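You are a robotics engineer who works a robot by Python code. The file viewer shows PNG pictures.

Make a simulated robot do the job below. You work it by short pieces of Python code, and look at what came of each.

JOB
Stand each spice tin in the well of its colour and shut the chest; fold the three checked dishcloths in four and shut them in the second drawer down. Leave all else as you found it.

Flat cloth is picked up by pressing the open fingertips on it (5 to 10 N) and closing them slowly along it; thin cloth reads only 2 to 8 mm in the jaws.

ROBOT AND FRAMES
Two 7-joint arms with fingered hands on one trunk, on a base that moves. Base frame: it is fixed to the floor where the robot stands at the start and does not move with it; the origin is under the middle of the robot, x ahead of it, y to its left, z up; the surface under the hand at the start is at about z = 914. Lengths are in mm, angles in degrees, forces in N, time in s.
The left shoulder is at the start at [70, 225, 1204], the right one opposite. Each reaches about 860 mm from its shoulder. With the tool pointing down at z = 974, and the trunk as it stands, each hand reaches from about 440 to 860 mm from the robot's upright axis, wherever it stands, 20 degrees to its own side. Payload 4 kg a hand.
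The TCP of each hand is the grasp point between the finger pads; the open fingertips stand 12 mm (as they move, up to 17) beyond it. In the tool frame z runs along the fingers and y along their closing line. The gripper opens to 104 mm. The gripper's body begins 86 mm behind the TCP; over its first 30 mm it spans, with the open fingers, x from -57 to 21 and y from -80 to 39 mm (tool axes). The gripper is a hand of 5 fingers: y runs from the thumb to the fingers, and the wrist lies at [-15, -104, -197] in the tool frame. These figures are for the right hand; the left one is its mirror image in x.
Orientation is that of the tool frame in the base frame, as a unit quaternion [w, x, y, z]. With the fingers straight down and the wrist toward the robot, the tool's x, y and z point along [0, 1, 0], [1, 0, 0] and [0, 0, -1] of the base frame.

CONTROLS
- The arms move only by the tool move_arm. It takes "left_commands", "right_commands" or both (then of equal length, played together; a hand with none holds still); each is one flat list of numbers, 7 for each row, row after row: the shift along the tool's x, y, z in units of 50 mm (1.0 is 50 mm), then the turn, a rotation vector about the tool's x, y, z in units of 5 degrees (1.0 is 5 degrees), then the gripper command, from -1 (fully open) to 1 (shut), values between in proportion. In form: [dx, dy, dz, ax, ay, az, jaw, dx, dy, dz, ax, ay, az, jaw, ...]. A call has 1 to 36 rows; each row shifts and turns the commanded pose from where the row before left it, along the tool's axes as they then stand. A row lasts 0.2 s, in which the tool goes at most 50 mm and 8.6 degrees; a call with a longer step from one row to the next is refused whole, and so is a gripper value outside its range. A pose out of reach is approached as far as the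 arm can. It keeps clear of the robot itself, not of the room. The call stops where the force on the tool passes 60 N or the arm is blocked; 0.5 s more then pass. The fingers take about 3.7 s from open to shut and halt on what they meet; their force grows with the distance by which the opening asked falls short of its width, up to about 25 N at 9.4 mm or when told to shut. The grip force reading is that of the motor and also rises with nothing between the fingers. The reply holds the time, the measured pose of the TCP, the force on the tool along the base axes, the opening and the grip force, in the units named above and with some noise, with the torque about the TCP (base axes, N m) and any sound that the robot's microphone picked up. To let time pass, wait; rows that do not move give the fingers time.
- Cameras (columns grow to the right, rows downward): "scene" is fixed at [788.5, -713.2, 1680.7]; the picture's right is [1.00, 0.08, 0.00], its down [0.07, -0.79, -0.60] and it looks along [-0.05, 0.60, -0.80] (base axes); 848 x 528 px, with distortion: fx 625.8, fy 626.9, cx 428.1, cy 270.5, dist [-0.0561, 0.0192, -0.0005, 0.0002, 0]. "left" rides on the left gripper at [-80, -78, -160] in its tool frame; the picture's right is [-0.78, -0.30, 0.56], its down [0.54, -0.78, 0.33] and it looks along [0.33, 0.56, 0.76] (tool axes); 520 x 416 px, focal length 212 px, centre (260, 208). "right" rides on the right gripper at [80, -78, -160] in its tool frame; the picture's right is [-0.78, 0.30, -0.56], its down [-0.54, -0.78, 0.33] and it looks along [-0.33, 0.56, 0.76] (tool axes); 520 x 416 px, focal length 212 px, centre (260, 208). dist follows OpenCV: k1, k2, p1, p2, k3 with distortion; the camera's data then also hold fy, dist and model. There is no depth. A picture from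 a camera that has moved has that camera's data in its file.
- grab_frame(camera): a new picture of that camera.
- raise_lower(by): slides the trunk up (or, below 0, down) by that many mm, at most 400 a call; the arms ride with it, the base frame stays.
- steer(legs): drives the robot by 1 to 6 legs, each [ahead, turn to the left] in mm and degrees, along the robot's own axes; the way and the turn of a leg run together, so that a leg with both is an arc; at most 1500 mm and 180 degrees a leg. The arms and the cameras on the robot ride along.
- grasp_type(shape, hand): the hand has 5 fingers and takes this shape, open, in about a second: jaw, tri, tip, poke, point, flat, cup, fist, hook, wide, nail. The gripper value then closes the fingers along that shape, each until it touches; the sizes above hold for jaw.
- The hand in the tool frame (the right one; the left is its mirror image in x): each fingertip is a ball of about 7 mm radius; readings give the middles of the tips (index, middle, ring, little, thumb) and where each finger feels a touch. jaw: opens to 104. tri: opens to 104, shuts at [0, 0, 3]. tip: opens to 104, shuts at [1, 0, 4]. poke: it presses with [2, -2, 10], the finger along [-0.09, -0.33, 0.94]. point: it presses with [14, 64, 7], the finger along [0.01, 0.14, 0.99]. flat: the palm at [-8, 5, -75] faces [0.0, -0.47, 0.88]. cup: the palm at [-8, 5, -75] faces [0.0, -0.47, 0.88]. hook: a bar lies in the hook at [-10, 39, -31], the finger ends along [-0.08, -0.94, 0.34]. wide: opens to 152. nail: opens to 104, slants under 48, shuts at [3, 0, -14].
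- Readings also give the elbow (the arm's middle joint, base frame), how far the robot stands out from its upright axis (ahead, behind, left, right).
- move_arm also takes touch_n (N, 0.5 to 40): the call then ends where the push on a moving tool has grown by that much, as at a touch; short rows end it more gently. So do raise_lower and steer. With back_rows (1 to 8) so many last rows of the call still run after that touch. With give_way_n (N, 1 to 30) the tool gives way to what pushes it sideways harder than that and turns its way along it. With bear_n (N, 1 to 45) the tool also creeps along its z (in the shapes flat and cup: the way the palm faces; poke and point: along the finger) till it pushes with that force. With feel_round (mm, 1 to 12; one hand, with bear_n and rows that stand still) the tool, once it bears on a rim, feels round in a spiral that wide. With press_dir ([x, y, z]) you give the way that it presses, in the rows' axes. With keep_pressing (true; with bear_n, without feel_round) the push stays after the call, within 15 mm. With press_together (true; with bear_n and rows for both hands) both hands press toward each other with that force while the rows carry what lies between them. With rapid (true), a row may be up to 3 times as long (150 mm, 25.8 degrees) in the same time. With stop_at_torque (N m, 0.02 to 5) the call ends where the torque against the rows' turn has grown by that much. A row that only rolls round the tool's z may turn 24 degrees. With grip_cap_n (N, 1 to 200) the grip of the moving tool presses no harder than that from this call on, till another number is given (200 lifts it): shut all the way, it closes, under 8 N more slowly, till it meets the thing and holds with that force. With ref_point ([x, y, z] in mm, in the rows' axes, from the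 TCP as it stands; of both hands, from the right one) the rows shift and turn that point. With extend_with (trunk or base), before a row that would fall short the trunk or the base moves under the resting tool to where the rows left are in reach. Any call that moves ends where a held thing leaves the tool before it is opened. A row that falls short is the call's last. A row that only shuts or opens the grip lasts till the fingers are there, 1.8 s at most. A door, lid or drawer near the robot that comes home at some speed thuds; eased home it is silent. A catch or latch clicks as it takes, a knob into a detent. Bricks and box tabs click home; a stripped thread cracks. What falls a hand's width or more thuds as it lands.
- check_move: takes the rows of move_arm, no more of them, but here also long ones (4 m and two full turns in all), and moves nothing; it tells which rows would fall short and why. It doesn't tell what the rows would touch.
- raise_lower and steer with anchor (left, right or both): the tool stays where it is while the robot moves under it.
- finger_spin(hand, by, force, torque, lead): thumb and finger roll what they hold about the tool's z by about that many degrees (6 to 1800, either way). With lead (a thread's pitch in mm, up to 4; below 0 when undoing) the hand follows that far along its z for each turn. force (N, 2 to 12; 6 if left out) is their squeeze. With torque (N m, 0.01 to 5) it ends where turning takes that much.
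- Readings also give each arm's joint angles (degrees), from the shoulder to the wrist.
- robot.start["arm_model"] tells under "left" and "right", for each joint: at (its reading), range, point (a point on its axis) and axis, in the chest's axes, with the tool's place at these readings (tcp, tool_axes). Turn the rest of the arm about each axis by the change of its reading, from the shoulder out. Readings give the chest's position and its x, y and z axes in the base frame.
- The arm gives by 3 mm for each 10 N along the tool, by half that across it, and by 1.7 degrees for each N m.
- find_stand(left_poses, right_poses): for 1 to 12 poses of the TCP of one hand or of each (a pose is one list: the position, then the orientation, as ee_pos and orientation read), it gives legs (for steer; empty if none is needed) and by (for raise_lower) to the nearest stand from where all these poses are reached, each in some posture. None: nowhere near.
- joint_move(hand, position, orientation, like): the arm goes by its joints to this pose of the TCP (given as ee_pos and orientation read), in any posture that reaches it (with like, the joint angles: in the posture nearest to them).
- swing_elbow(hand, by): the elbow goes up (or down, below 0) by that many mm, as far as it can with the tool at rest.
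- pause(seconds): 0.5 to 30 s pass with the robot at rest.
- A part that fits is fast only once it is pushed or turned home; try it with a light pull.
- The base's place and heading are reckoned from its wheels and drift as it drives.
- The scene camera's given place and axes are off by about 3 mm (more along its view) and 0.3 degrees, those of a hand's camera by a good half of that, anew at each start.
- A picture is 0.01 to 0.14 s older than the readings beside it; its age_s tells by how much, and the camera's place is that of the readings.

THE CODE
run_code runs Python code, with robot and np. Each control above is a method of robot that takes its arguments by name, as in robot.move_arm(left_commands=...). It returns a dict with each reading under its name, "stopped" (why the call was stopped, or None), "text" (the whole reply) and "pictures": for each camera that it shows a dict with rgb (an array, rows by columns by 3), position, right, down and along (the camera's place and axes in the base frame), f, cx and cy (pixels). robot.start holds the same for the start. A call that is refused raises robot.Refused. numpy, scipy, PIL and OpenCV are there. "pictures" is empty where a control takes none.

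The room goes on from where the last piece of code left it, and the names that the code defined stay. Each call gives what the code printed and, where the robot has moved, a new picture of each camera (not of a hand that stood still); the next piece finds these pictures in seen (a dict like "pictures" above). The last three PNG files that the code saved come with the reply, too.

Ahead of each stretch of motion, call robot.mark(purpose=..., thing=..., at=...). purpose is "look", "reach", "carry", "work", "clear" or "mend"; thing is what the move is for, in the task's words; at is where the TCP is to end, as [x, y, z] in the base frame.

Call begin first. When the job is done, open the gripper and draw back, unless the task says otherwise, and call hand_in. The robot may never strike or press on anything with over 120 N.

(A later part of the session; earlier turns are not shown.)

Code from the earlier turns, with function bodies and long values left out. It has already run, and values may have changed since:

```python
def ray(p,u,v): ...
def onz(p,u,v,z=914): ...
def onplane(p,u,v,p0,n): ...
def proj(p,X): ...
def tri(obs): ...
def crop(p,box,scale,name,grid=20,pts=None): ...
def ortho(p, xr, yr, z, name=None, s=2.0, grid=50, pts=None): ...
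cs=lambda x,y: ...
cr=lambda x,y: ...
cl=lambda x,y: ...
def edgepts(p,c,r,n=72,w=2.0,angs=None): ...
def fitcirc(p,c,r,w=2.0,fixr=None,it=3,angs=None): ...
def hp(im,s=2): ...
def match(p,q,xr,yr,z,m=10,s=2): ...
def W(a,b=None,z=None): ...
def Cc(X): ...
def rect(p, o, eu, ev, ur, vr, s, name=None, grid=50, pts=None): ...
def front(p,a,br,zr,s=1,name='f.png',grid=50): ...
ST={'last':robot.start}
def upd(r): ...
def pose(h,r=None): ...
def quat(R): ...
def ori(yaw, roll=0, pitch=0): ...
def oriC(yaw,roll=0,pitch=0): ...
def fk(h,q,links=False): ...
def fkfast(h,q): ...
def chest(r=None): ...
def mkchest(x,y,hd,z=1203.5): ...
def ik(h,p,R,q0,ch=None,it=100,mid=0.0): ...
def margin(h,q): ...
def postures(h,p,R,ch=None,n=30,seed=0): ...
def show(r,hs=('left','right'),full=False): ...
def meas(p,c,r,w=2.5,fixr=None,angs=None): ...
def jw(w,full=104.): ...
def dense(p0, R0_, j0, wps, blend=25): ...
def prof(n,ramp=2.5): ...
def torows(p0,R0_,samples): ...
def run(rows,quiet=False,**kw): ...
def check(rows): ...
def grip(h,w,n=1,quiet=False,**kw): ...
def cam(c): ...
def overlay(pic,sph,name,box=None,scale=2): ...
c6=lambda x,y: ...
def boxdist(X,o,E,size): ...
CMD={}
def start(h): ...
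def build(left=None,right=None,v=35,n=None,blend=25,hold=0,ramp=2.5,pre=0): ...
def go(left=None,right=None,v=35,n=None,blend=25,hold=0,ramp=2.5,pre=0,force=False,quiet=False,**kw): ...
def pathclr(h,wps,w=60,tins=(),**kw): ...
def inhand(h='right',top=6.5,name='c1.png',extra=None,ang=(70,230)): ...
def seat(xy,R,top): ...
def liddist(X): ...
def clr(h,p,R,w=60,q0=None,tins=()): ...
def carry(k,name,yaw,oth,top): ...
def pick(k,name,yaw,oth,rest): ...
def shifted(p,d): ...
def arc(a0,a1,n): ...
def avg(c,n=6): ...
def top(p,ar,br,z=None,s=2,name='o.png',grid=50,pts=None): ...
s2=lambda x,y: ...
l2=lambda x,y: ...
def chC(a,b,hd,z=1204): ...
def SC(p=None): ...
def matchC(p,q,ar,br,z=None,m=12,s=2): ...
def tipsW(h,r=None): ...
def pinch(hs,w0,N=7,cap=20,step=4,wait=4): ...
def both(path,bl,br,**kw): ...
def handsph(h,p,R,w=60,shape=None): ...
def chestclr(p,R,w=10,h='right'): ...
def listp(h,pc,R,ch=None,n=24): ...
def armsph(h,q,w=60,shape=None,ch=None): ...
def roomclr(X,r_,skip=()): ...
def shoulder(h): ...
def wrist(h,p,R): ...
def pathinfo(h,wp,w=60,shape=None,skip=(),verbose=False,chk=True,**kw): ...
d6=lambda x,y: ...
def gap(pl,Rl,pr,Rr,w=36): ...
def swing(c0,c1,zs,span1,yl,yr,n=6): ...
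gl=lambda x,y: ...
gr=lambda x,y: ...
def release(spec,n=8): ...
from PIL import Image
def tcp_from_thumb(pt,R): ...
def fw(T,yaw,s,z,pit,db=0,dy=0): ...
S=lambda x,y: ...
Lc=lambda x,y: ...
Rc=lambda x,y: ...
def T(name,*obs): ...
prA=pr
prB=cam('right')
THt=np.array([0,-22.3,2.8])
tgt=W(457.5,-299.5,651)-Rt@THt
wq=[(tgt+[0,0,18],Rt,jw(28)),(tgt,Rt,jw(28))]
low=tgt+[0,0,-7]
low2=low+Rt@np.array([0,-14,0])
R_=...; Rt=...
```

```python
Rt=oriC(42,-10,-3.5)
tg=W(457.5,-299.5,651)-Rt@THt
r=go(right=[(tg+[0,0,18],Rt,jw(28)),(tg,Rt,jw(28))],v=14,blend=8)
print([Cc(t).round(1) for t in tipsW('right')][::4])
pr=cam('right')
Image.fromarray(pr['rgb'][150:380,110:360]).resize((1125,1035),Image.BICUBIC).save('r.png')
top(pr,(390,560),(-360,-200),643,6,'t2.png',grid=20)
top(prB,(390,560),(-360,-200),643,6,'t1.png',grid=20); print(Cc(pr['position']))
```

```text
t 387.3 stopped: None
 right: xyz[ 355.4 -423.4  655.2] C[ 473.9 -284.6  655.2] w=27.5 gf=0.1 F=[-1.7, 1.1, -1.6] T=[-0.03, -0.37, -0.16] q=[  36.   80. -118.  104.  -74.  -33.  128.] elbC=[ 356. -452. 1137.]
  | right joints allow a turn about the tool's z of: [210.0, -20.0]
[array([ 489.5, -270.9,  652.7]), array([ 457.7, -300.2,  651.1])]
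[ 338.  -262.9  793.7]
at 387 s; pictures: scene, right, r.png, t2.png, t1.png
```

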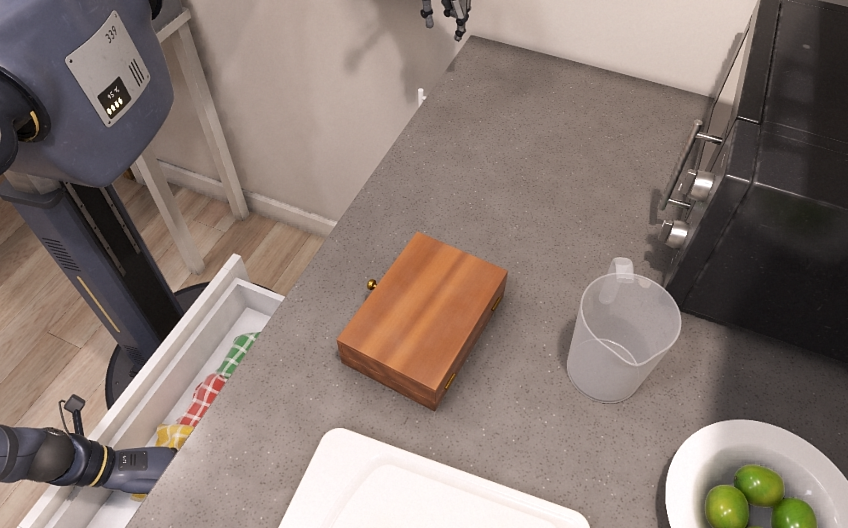

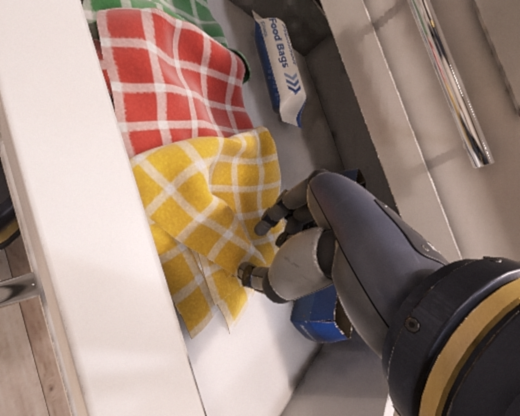

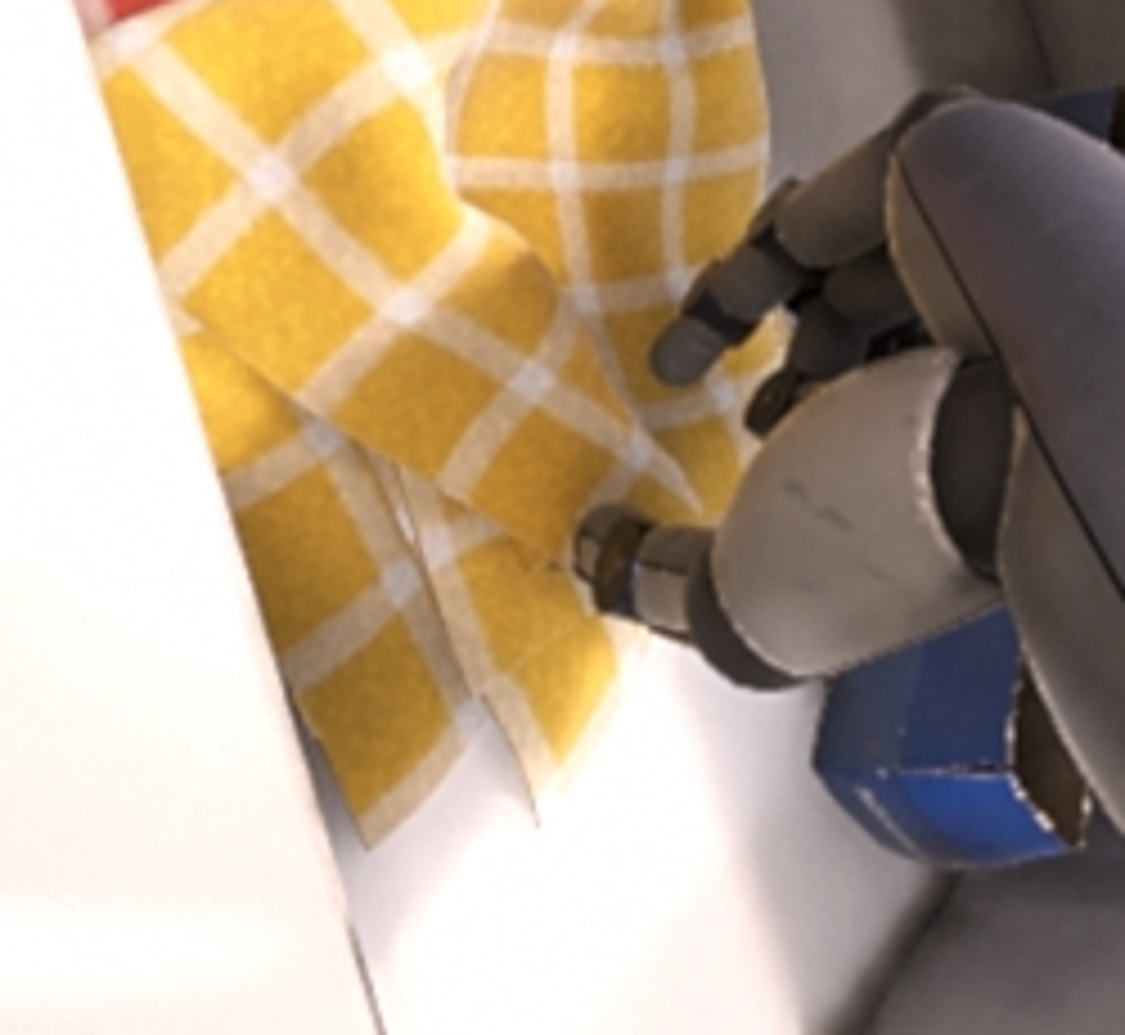

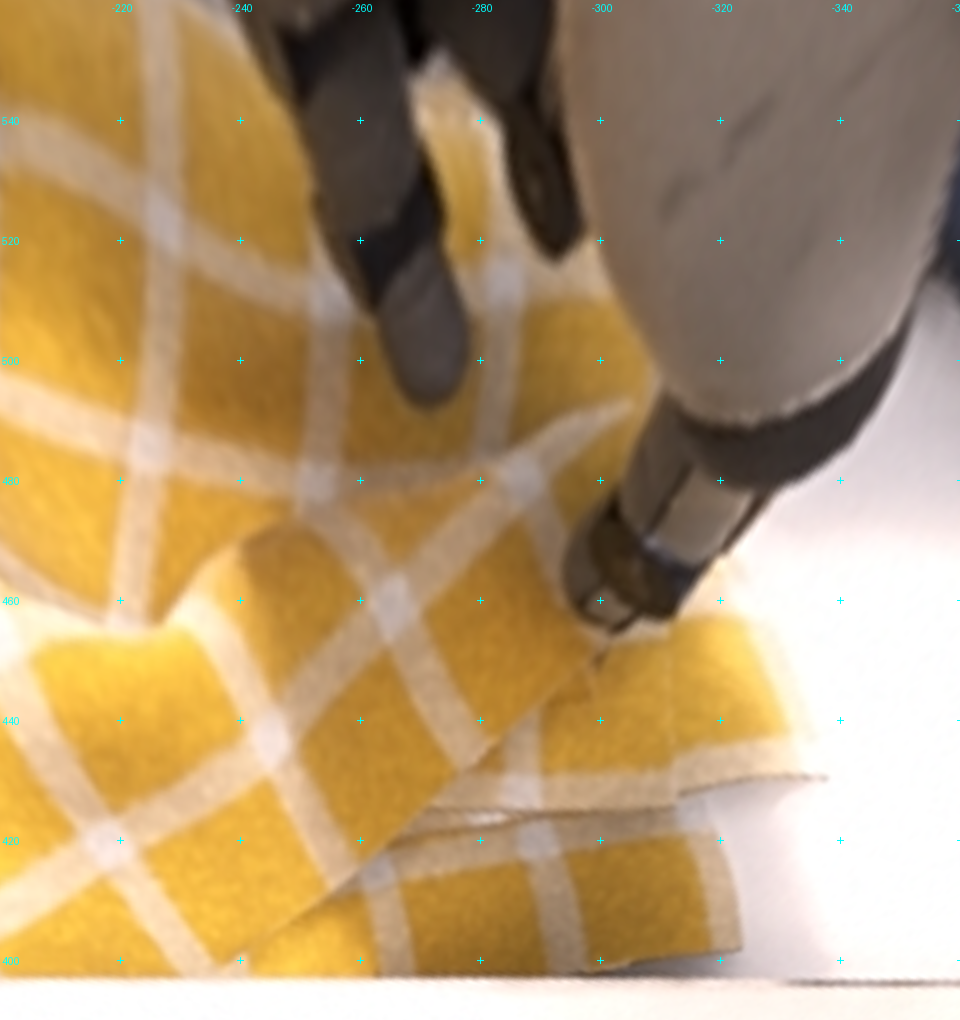

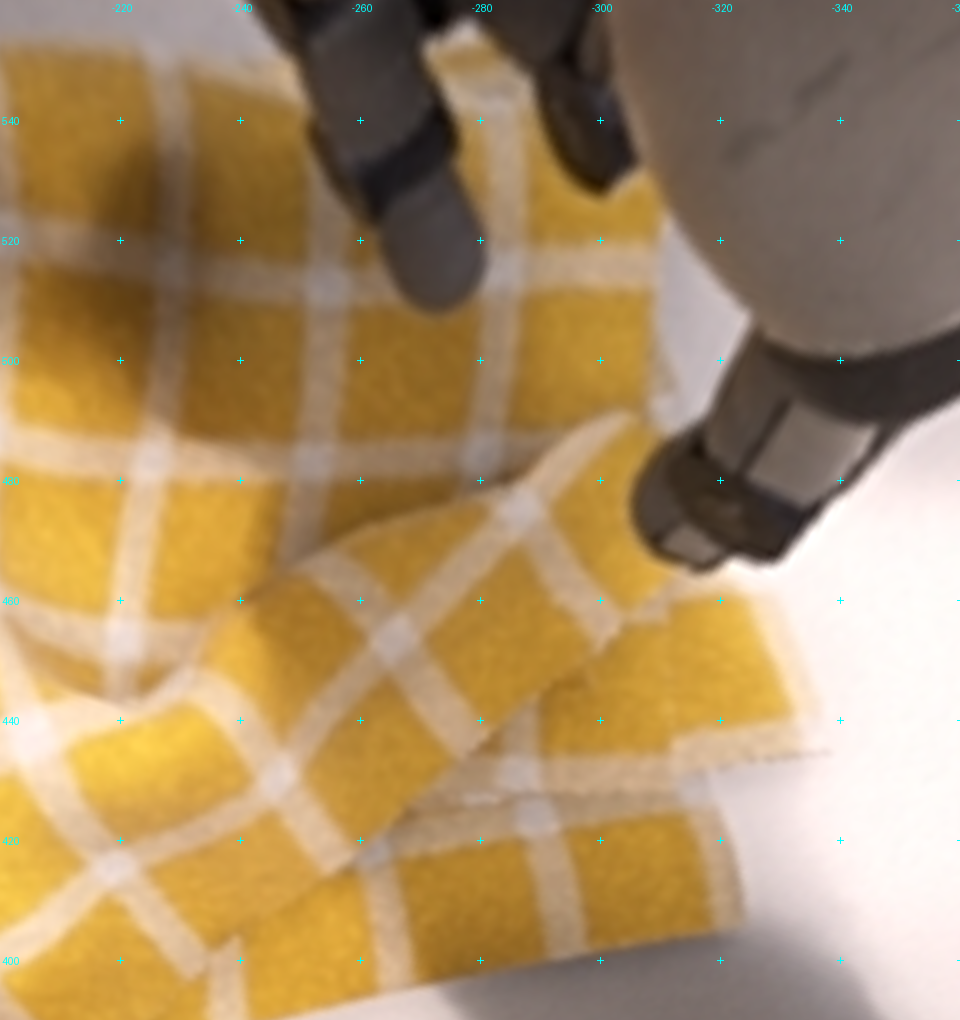

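```python
rows=[]
for i in range(4): rows+=[0,0,0,0,0,0,jw(28)]
for w_ in (24,20,16,12): rows+=[0,-2/50,0,0,0,0,jw(w_)]
rows+=[0,0,0,0,0,0,1.0]*3
CMD.clear()
r=run({'right':rows},bear_n=2,grip_cap_n=10,press_dir=[float(x) for x in Rt.T@np.array([0,0,-1.])])
print([Cc(t).round(1) for t in tipsW('right')][::4])
pr=cam('right')
Image.fromarray(pr['rgb'][150:380,110:360]).resize((1125,1035),Image.BICUBIC).save('r.png')
top(pr,(390,560),(-360,-200),643,6,'t2.png',grid=20)
```

```text
t 390.6 stopped: None
 right: xyz[ 347.9 -426.7  646.3] C[ 467.9 -290.2  646.3] w=11.2 gf=10.0 F=[-1.8, 0.1, 3.1] T=[-0.01, -0.16, -0.16] q=[  35.   79. -118.  102.  -76.  -34.  130.] elbC=[ 358. -450. 1131.]
  | left_mean force: [-1.16, 0.61, -0.51]
  | right_mean force: [-1.62, 0.18, 3.28]
  | right joints allow a turn about the tool's z of: [220.0, -40.0]
[array([ 473.4, -284.1,  644.3]), array([ 462.3, -294.9,  645.4])]
at 391 s; pictures: scene, right, r.png, t2.png
```

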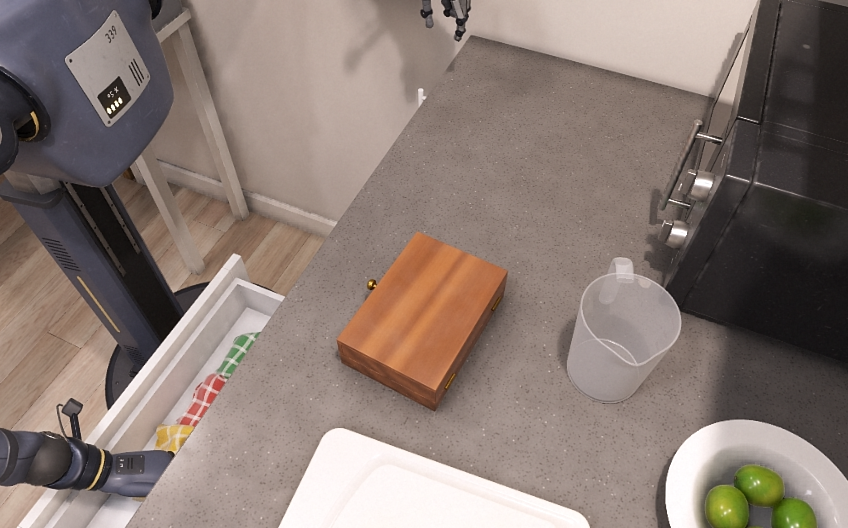

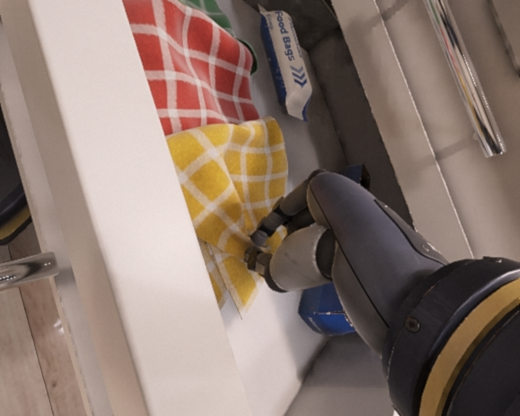

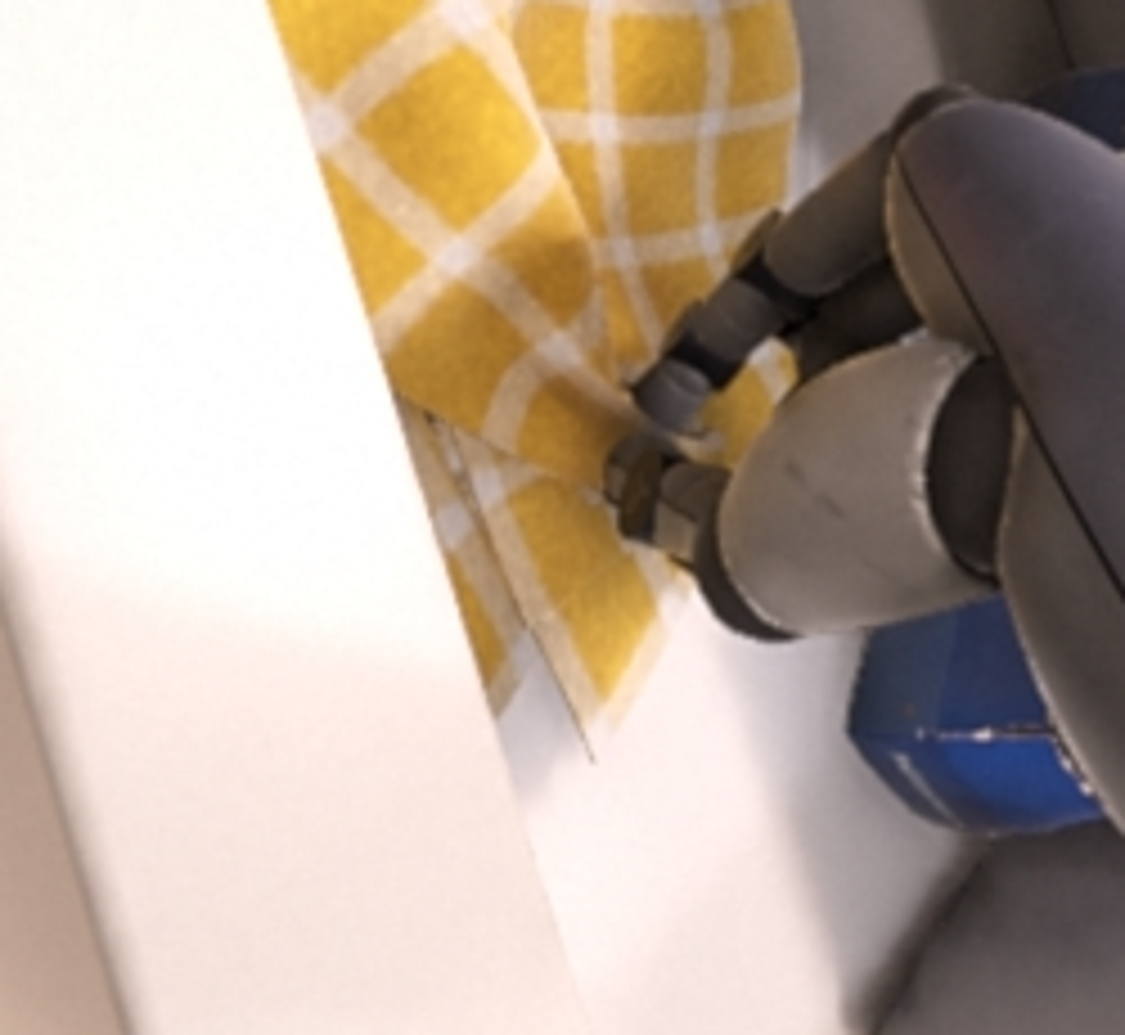

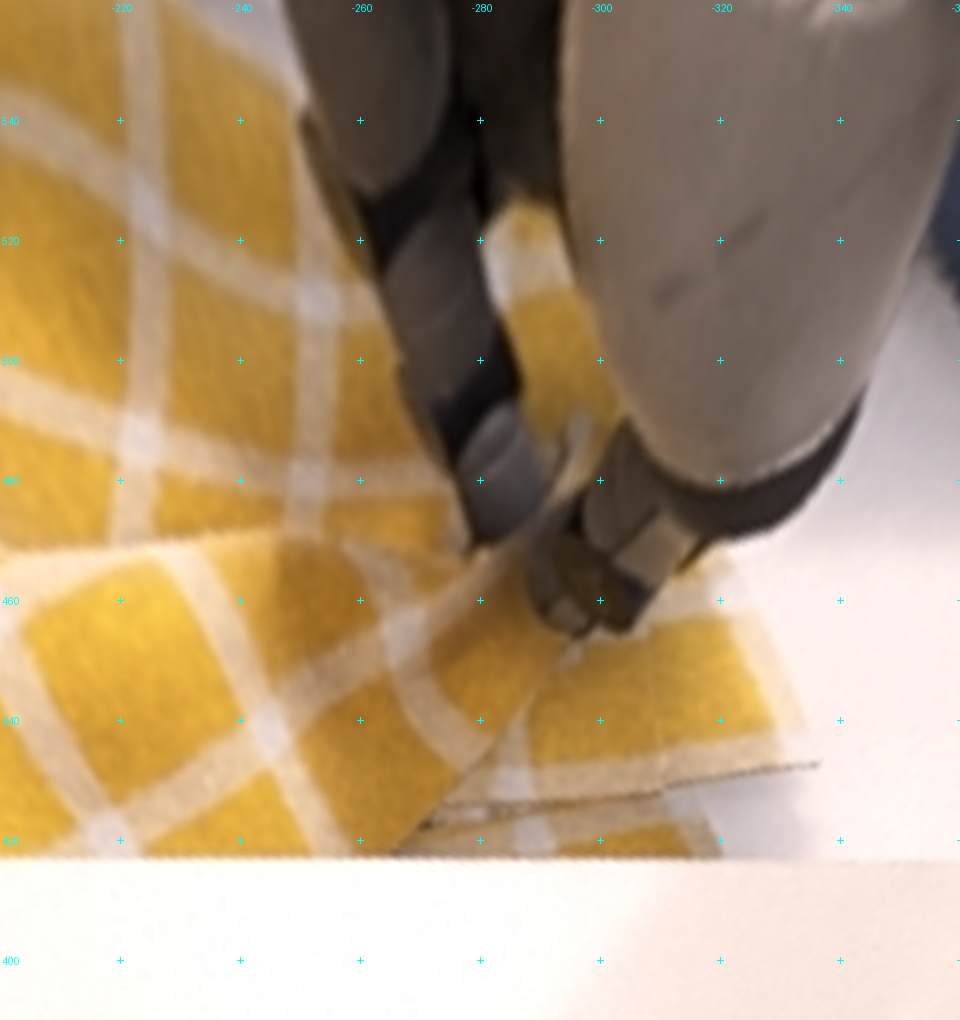

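```python
CMD.clear()
wq=[(W(466,-290,664),oriC(40,-10,2),None),(W(452,-289,668),oriC(28,-8,14),None),(W(438,-288,666),oriC(14,-6,24),None)]
info=pathinfo('right',wq,w=6,shape='tip',v=12,blend=6,verbose=False); print(info)
assert min(info[3]['front2'],info[3]['inner'])>15 and info[4]
robot.mark(purpose="mend", thing="yellow checked dishcloth", at=[float(x) for x in wq[-1][0]])
r=go(right=wq,v=12,blend=6)
pr=cam('right'); p=SC()
Image.fromarray(pr['rgb'][120:380,110:380]).resize((1080,1040),Image.BICUBIC).save('r.png')
top(pr,(360,580),(-360,-160),643,4.5,'t2.png',grid=20)
Image.fromarray(p['rgb'][380:528,60:260]).resize((1000,740),Image.LANCZOS).save('s.png')
```

```text
(22, 378, 433, {'counter': 116, 'cab': 95, 'fridge': 327, 'handles': 86, 'front2': 27, 'bar2': 99, 'sideL': 281, 'sideR': 96, 'inner': 26, 'chest': 310}, True)
t 395.3 stopped: None
 right: xyz[ 320.4 -415.2  664.7] C[ 438.1 -288.3  664.7] w=11.0 gf=9.7 F=[0.9, 0.3, -1.8] T=[0.18, 0.13, -0.06] q=[  49.   80. -120.  115.   11.  -38.   81.] elbC=[ 370. -449. 1146.]
  | right joints allow a turn about the tool's z of: [130.0, -20.0]
at 395 s; pictures: scene, right, r.png, t2.png, s.png
```

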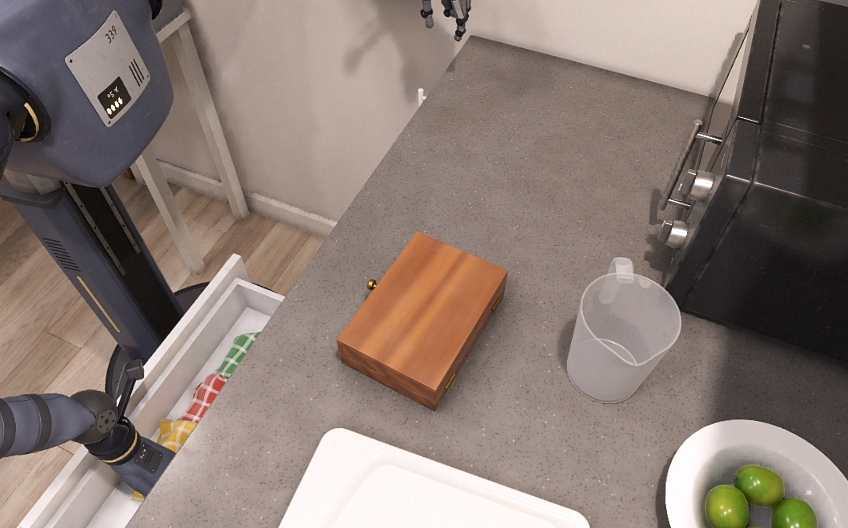

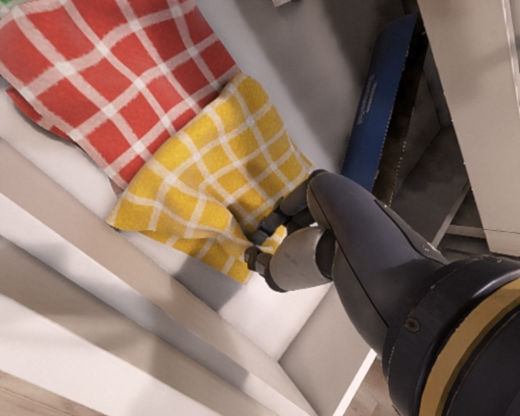

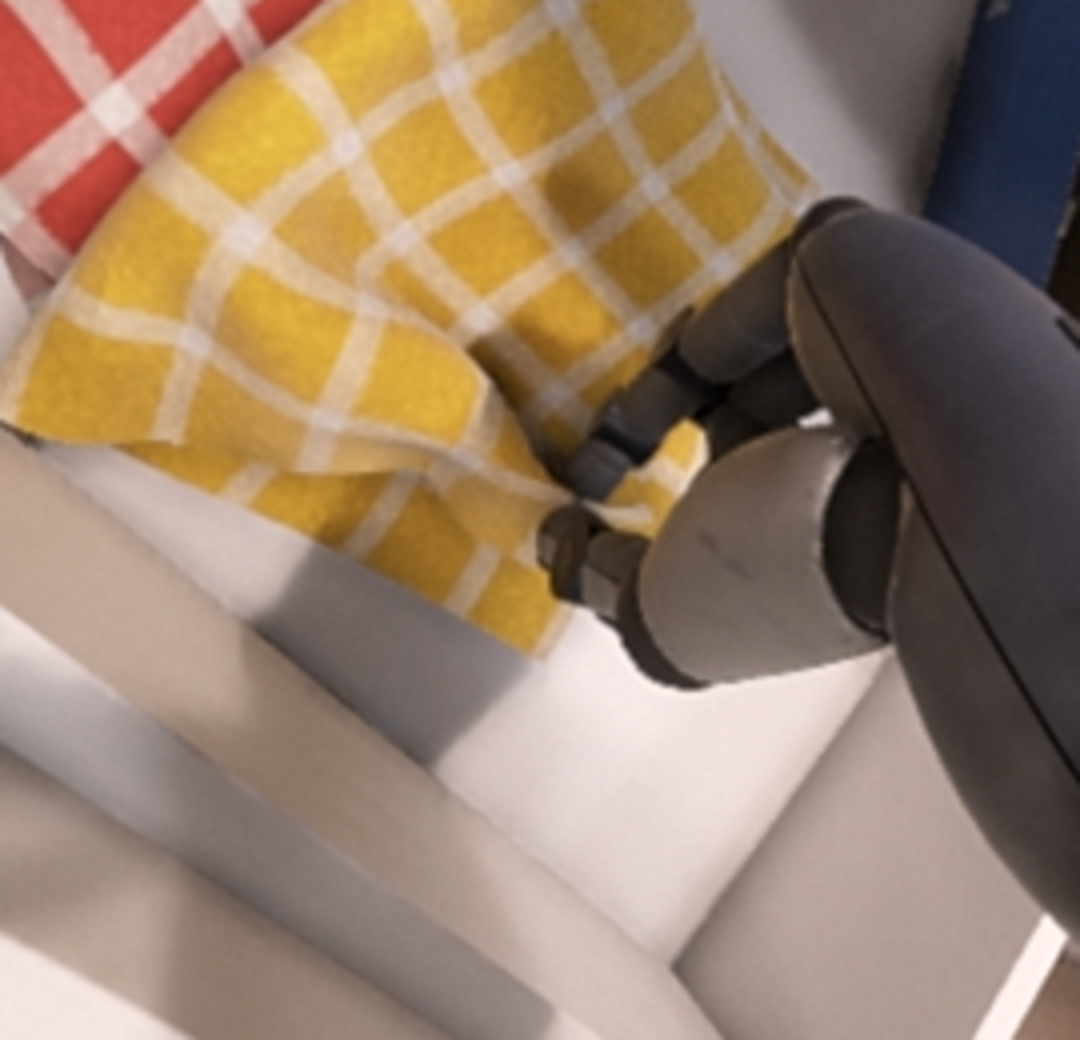

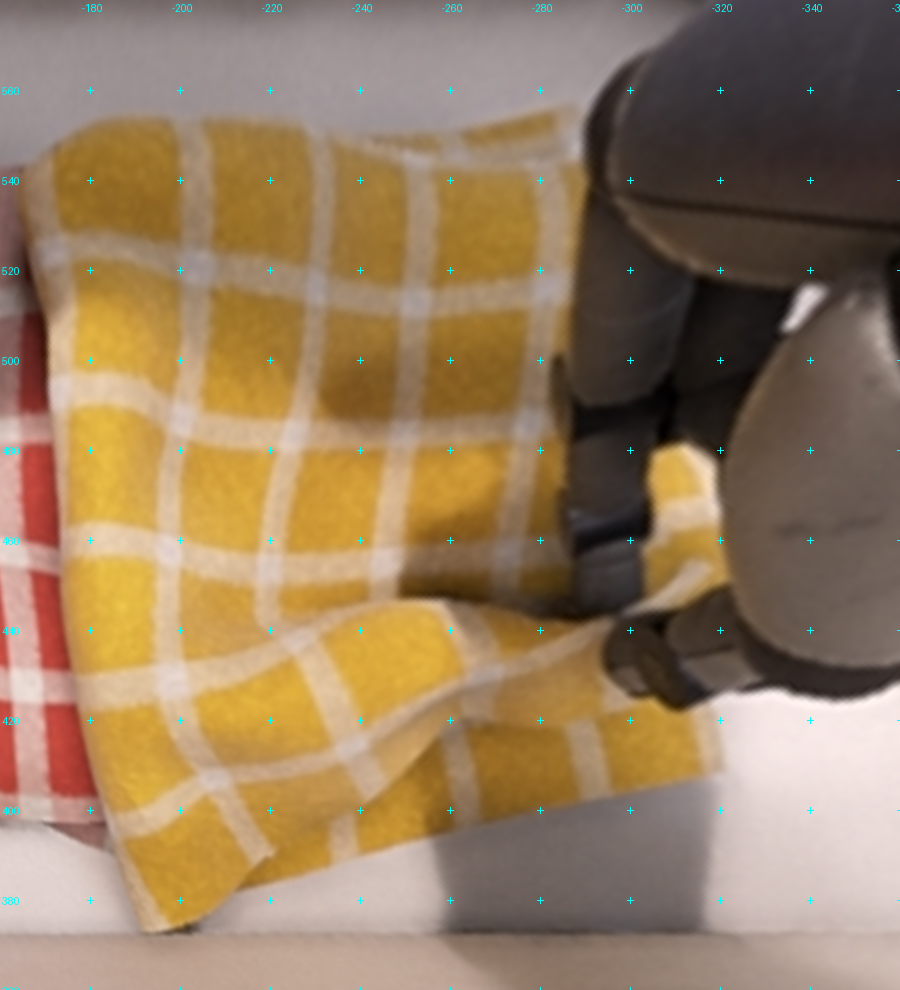

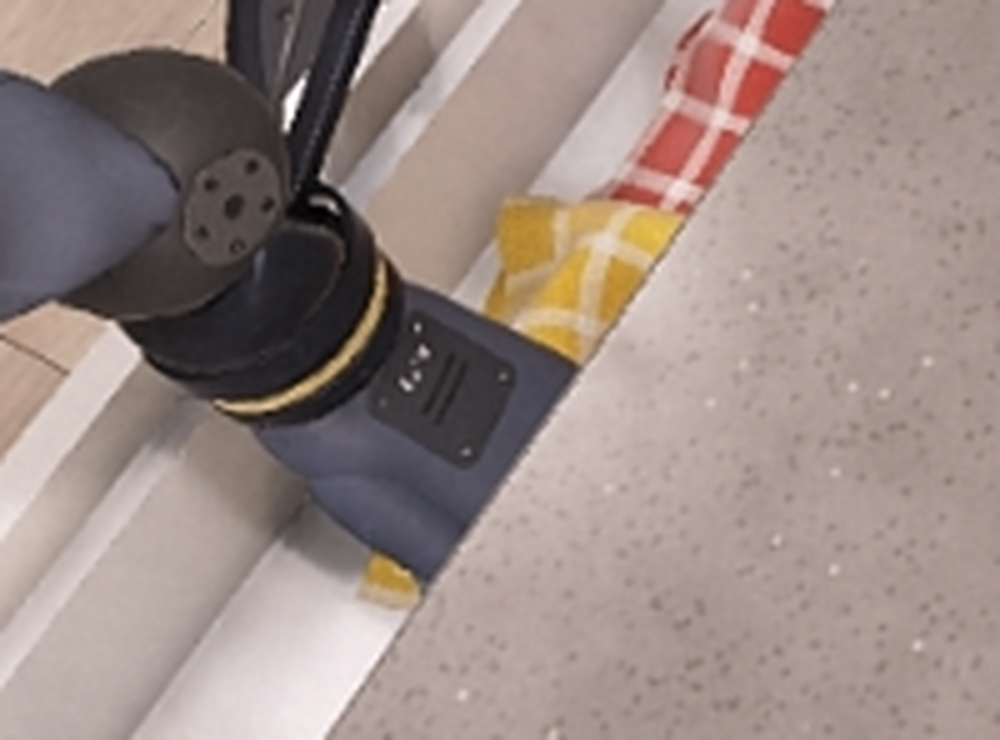

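```python
Rr_=oriC(14,-6,26)
wq=[(W(432,-288,665),Rr_,jw(20)),(W(422,-288,667),Rr_,jw(24))]
info=pathinfo('right',wq,w=24,shape='tip',v=8,blend=3); print(info)
wq2=[(W(424,-286,700),Rr_,jw(24)),(W(445,-270,760),oriC(14,-6,18),jw(30))]
info2=pathinfo('right',wq+wq2,w=30,shape='tip',v=20,blend=8); print(info2)
assert min(info[3]['front2'],info[3]['inner'])>8 and info[4]
robot.mark(purpose="clear", thing="yellow checked dishcloth", at=[float(x) for x in wq2[-1][0]])
r=grip('right',18,quiet=True); print(r['stopped'],r['right_grip_width'])
r=go(right=wq,v=8,blend=3); 
pr=cam('right')
top(pr,(360,580),(-360,-160),643,4.5,'t2.png',grid=20)
```

```text
(5, 374, 380, {'counter': 116, 'cab': 102, 'fridge': 326, 'handles': 96, 'front2': 26, 'bar2': 85, 'sideL': 279, 'sideR': 111, 'inner': 15, 'chest': 309}, True)
(9, 295, 380, {'counter': 90, 'cab': 102, 'fridge': 326, 'handles': 74, 'front2': 27, 'bar2': 84, 'sideL': 279, 'sideR': 111, 'inner': 17, 'chest': 281}, True)
None 21.0
t 397.7 stopped: None
 right: xyz[ 304.9 -409.5  667.6] C[ 421.6 -287.9  667.6] w=26.2 gf=0.0 F=[0.2, 0.4, -1.7] T=[0.06, -0.08, -0.05] q=[  48.   80. -120.  116.   12.  -40.   80.] elbC=[ 367. -451. 1148.]
  | right joints allow a turn about the tool's z of: [130.0, -20.0]
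at 398 s; pictures: scene, right, t2.png
```

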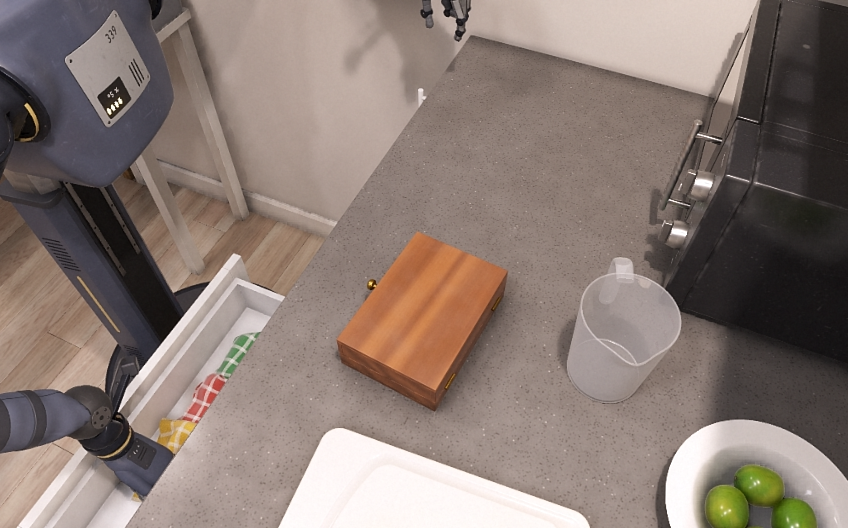

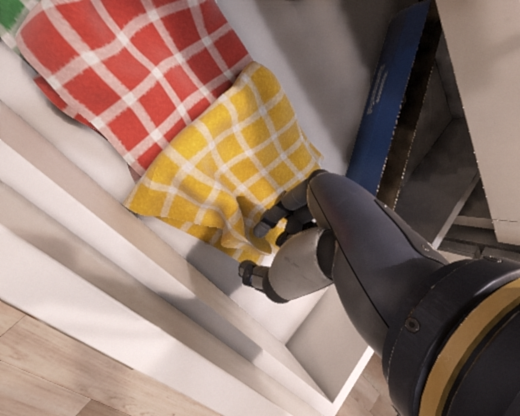

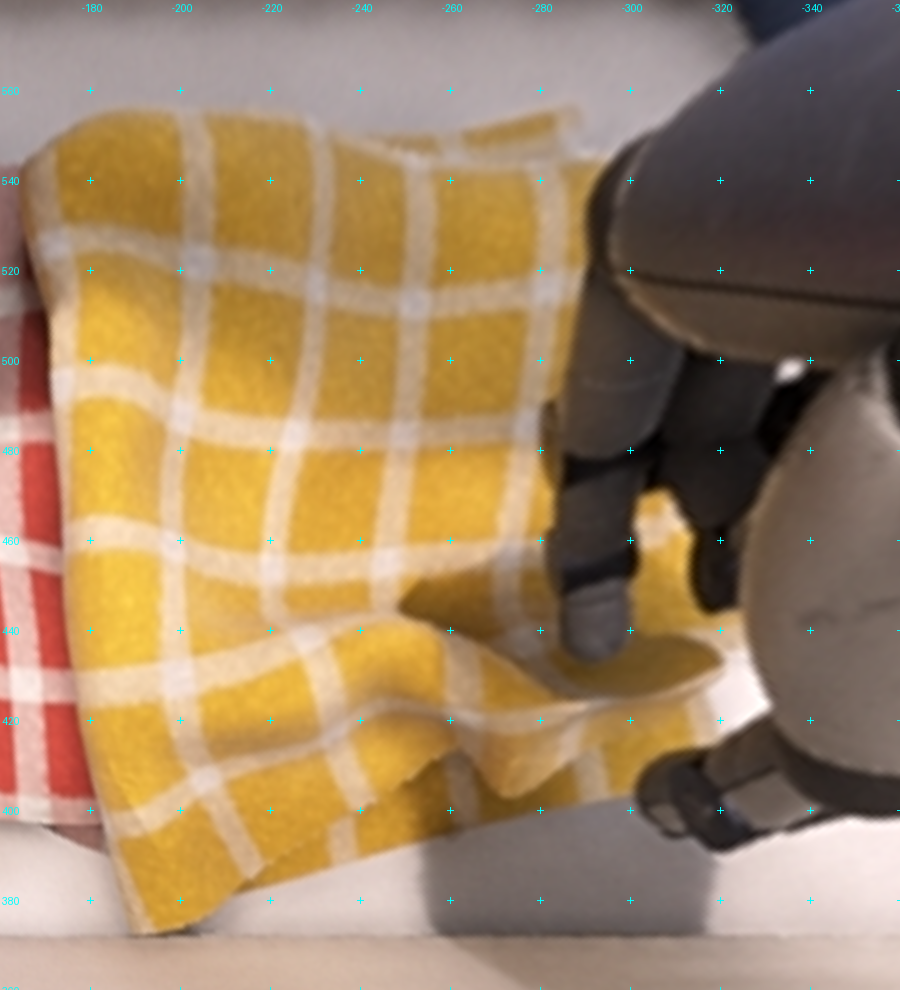

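```python
r=go(right=[(W(422,-287,705),Rr_,jw(26)),(W(430,-265,785),oriC(14,-6,14),jw(36))],v=22,blend=12)
prC=cam('right'); p=SC()
Image.fromarray(prC['rgb'][90:350,60:330]).resize((1080,1040),Image.BICUBIC).save('r.png')
top(prC,(350,600),(-380,80),643,2.4,'t2.png',grid=50)
Image.fromarray(p['rgb'][320:528,60:300]).resize((1080,936),Image.LANCZOS).save('s.png')
```

```text
t 399.7 stopped: None
 right: xyz[ 320.8 -391.3  785.2] C[ 430.7 -265.5  785.2] w=37.5 gf=0.1 F=[-0.9, 0.1, -1.2] T=[0.14, -0.17, -0.14] q=[  56.  101. -119.  139.    5.  -44.   75.] elbC=[ 281. -471. 1219.]
  | right joints allow a turn about the tool's z of: [100.0, -30.0]
at 400 s; pictures: scene, right, r.png, t2.png, s.png
```

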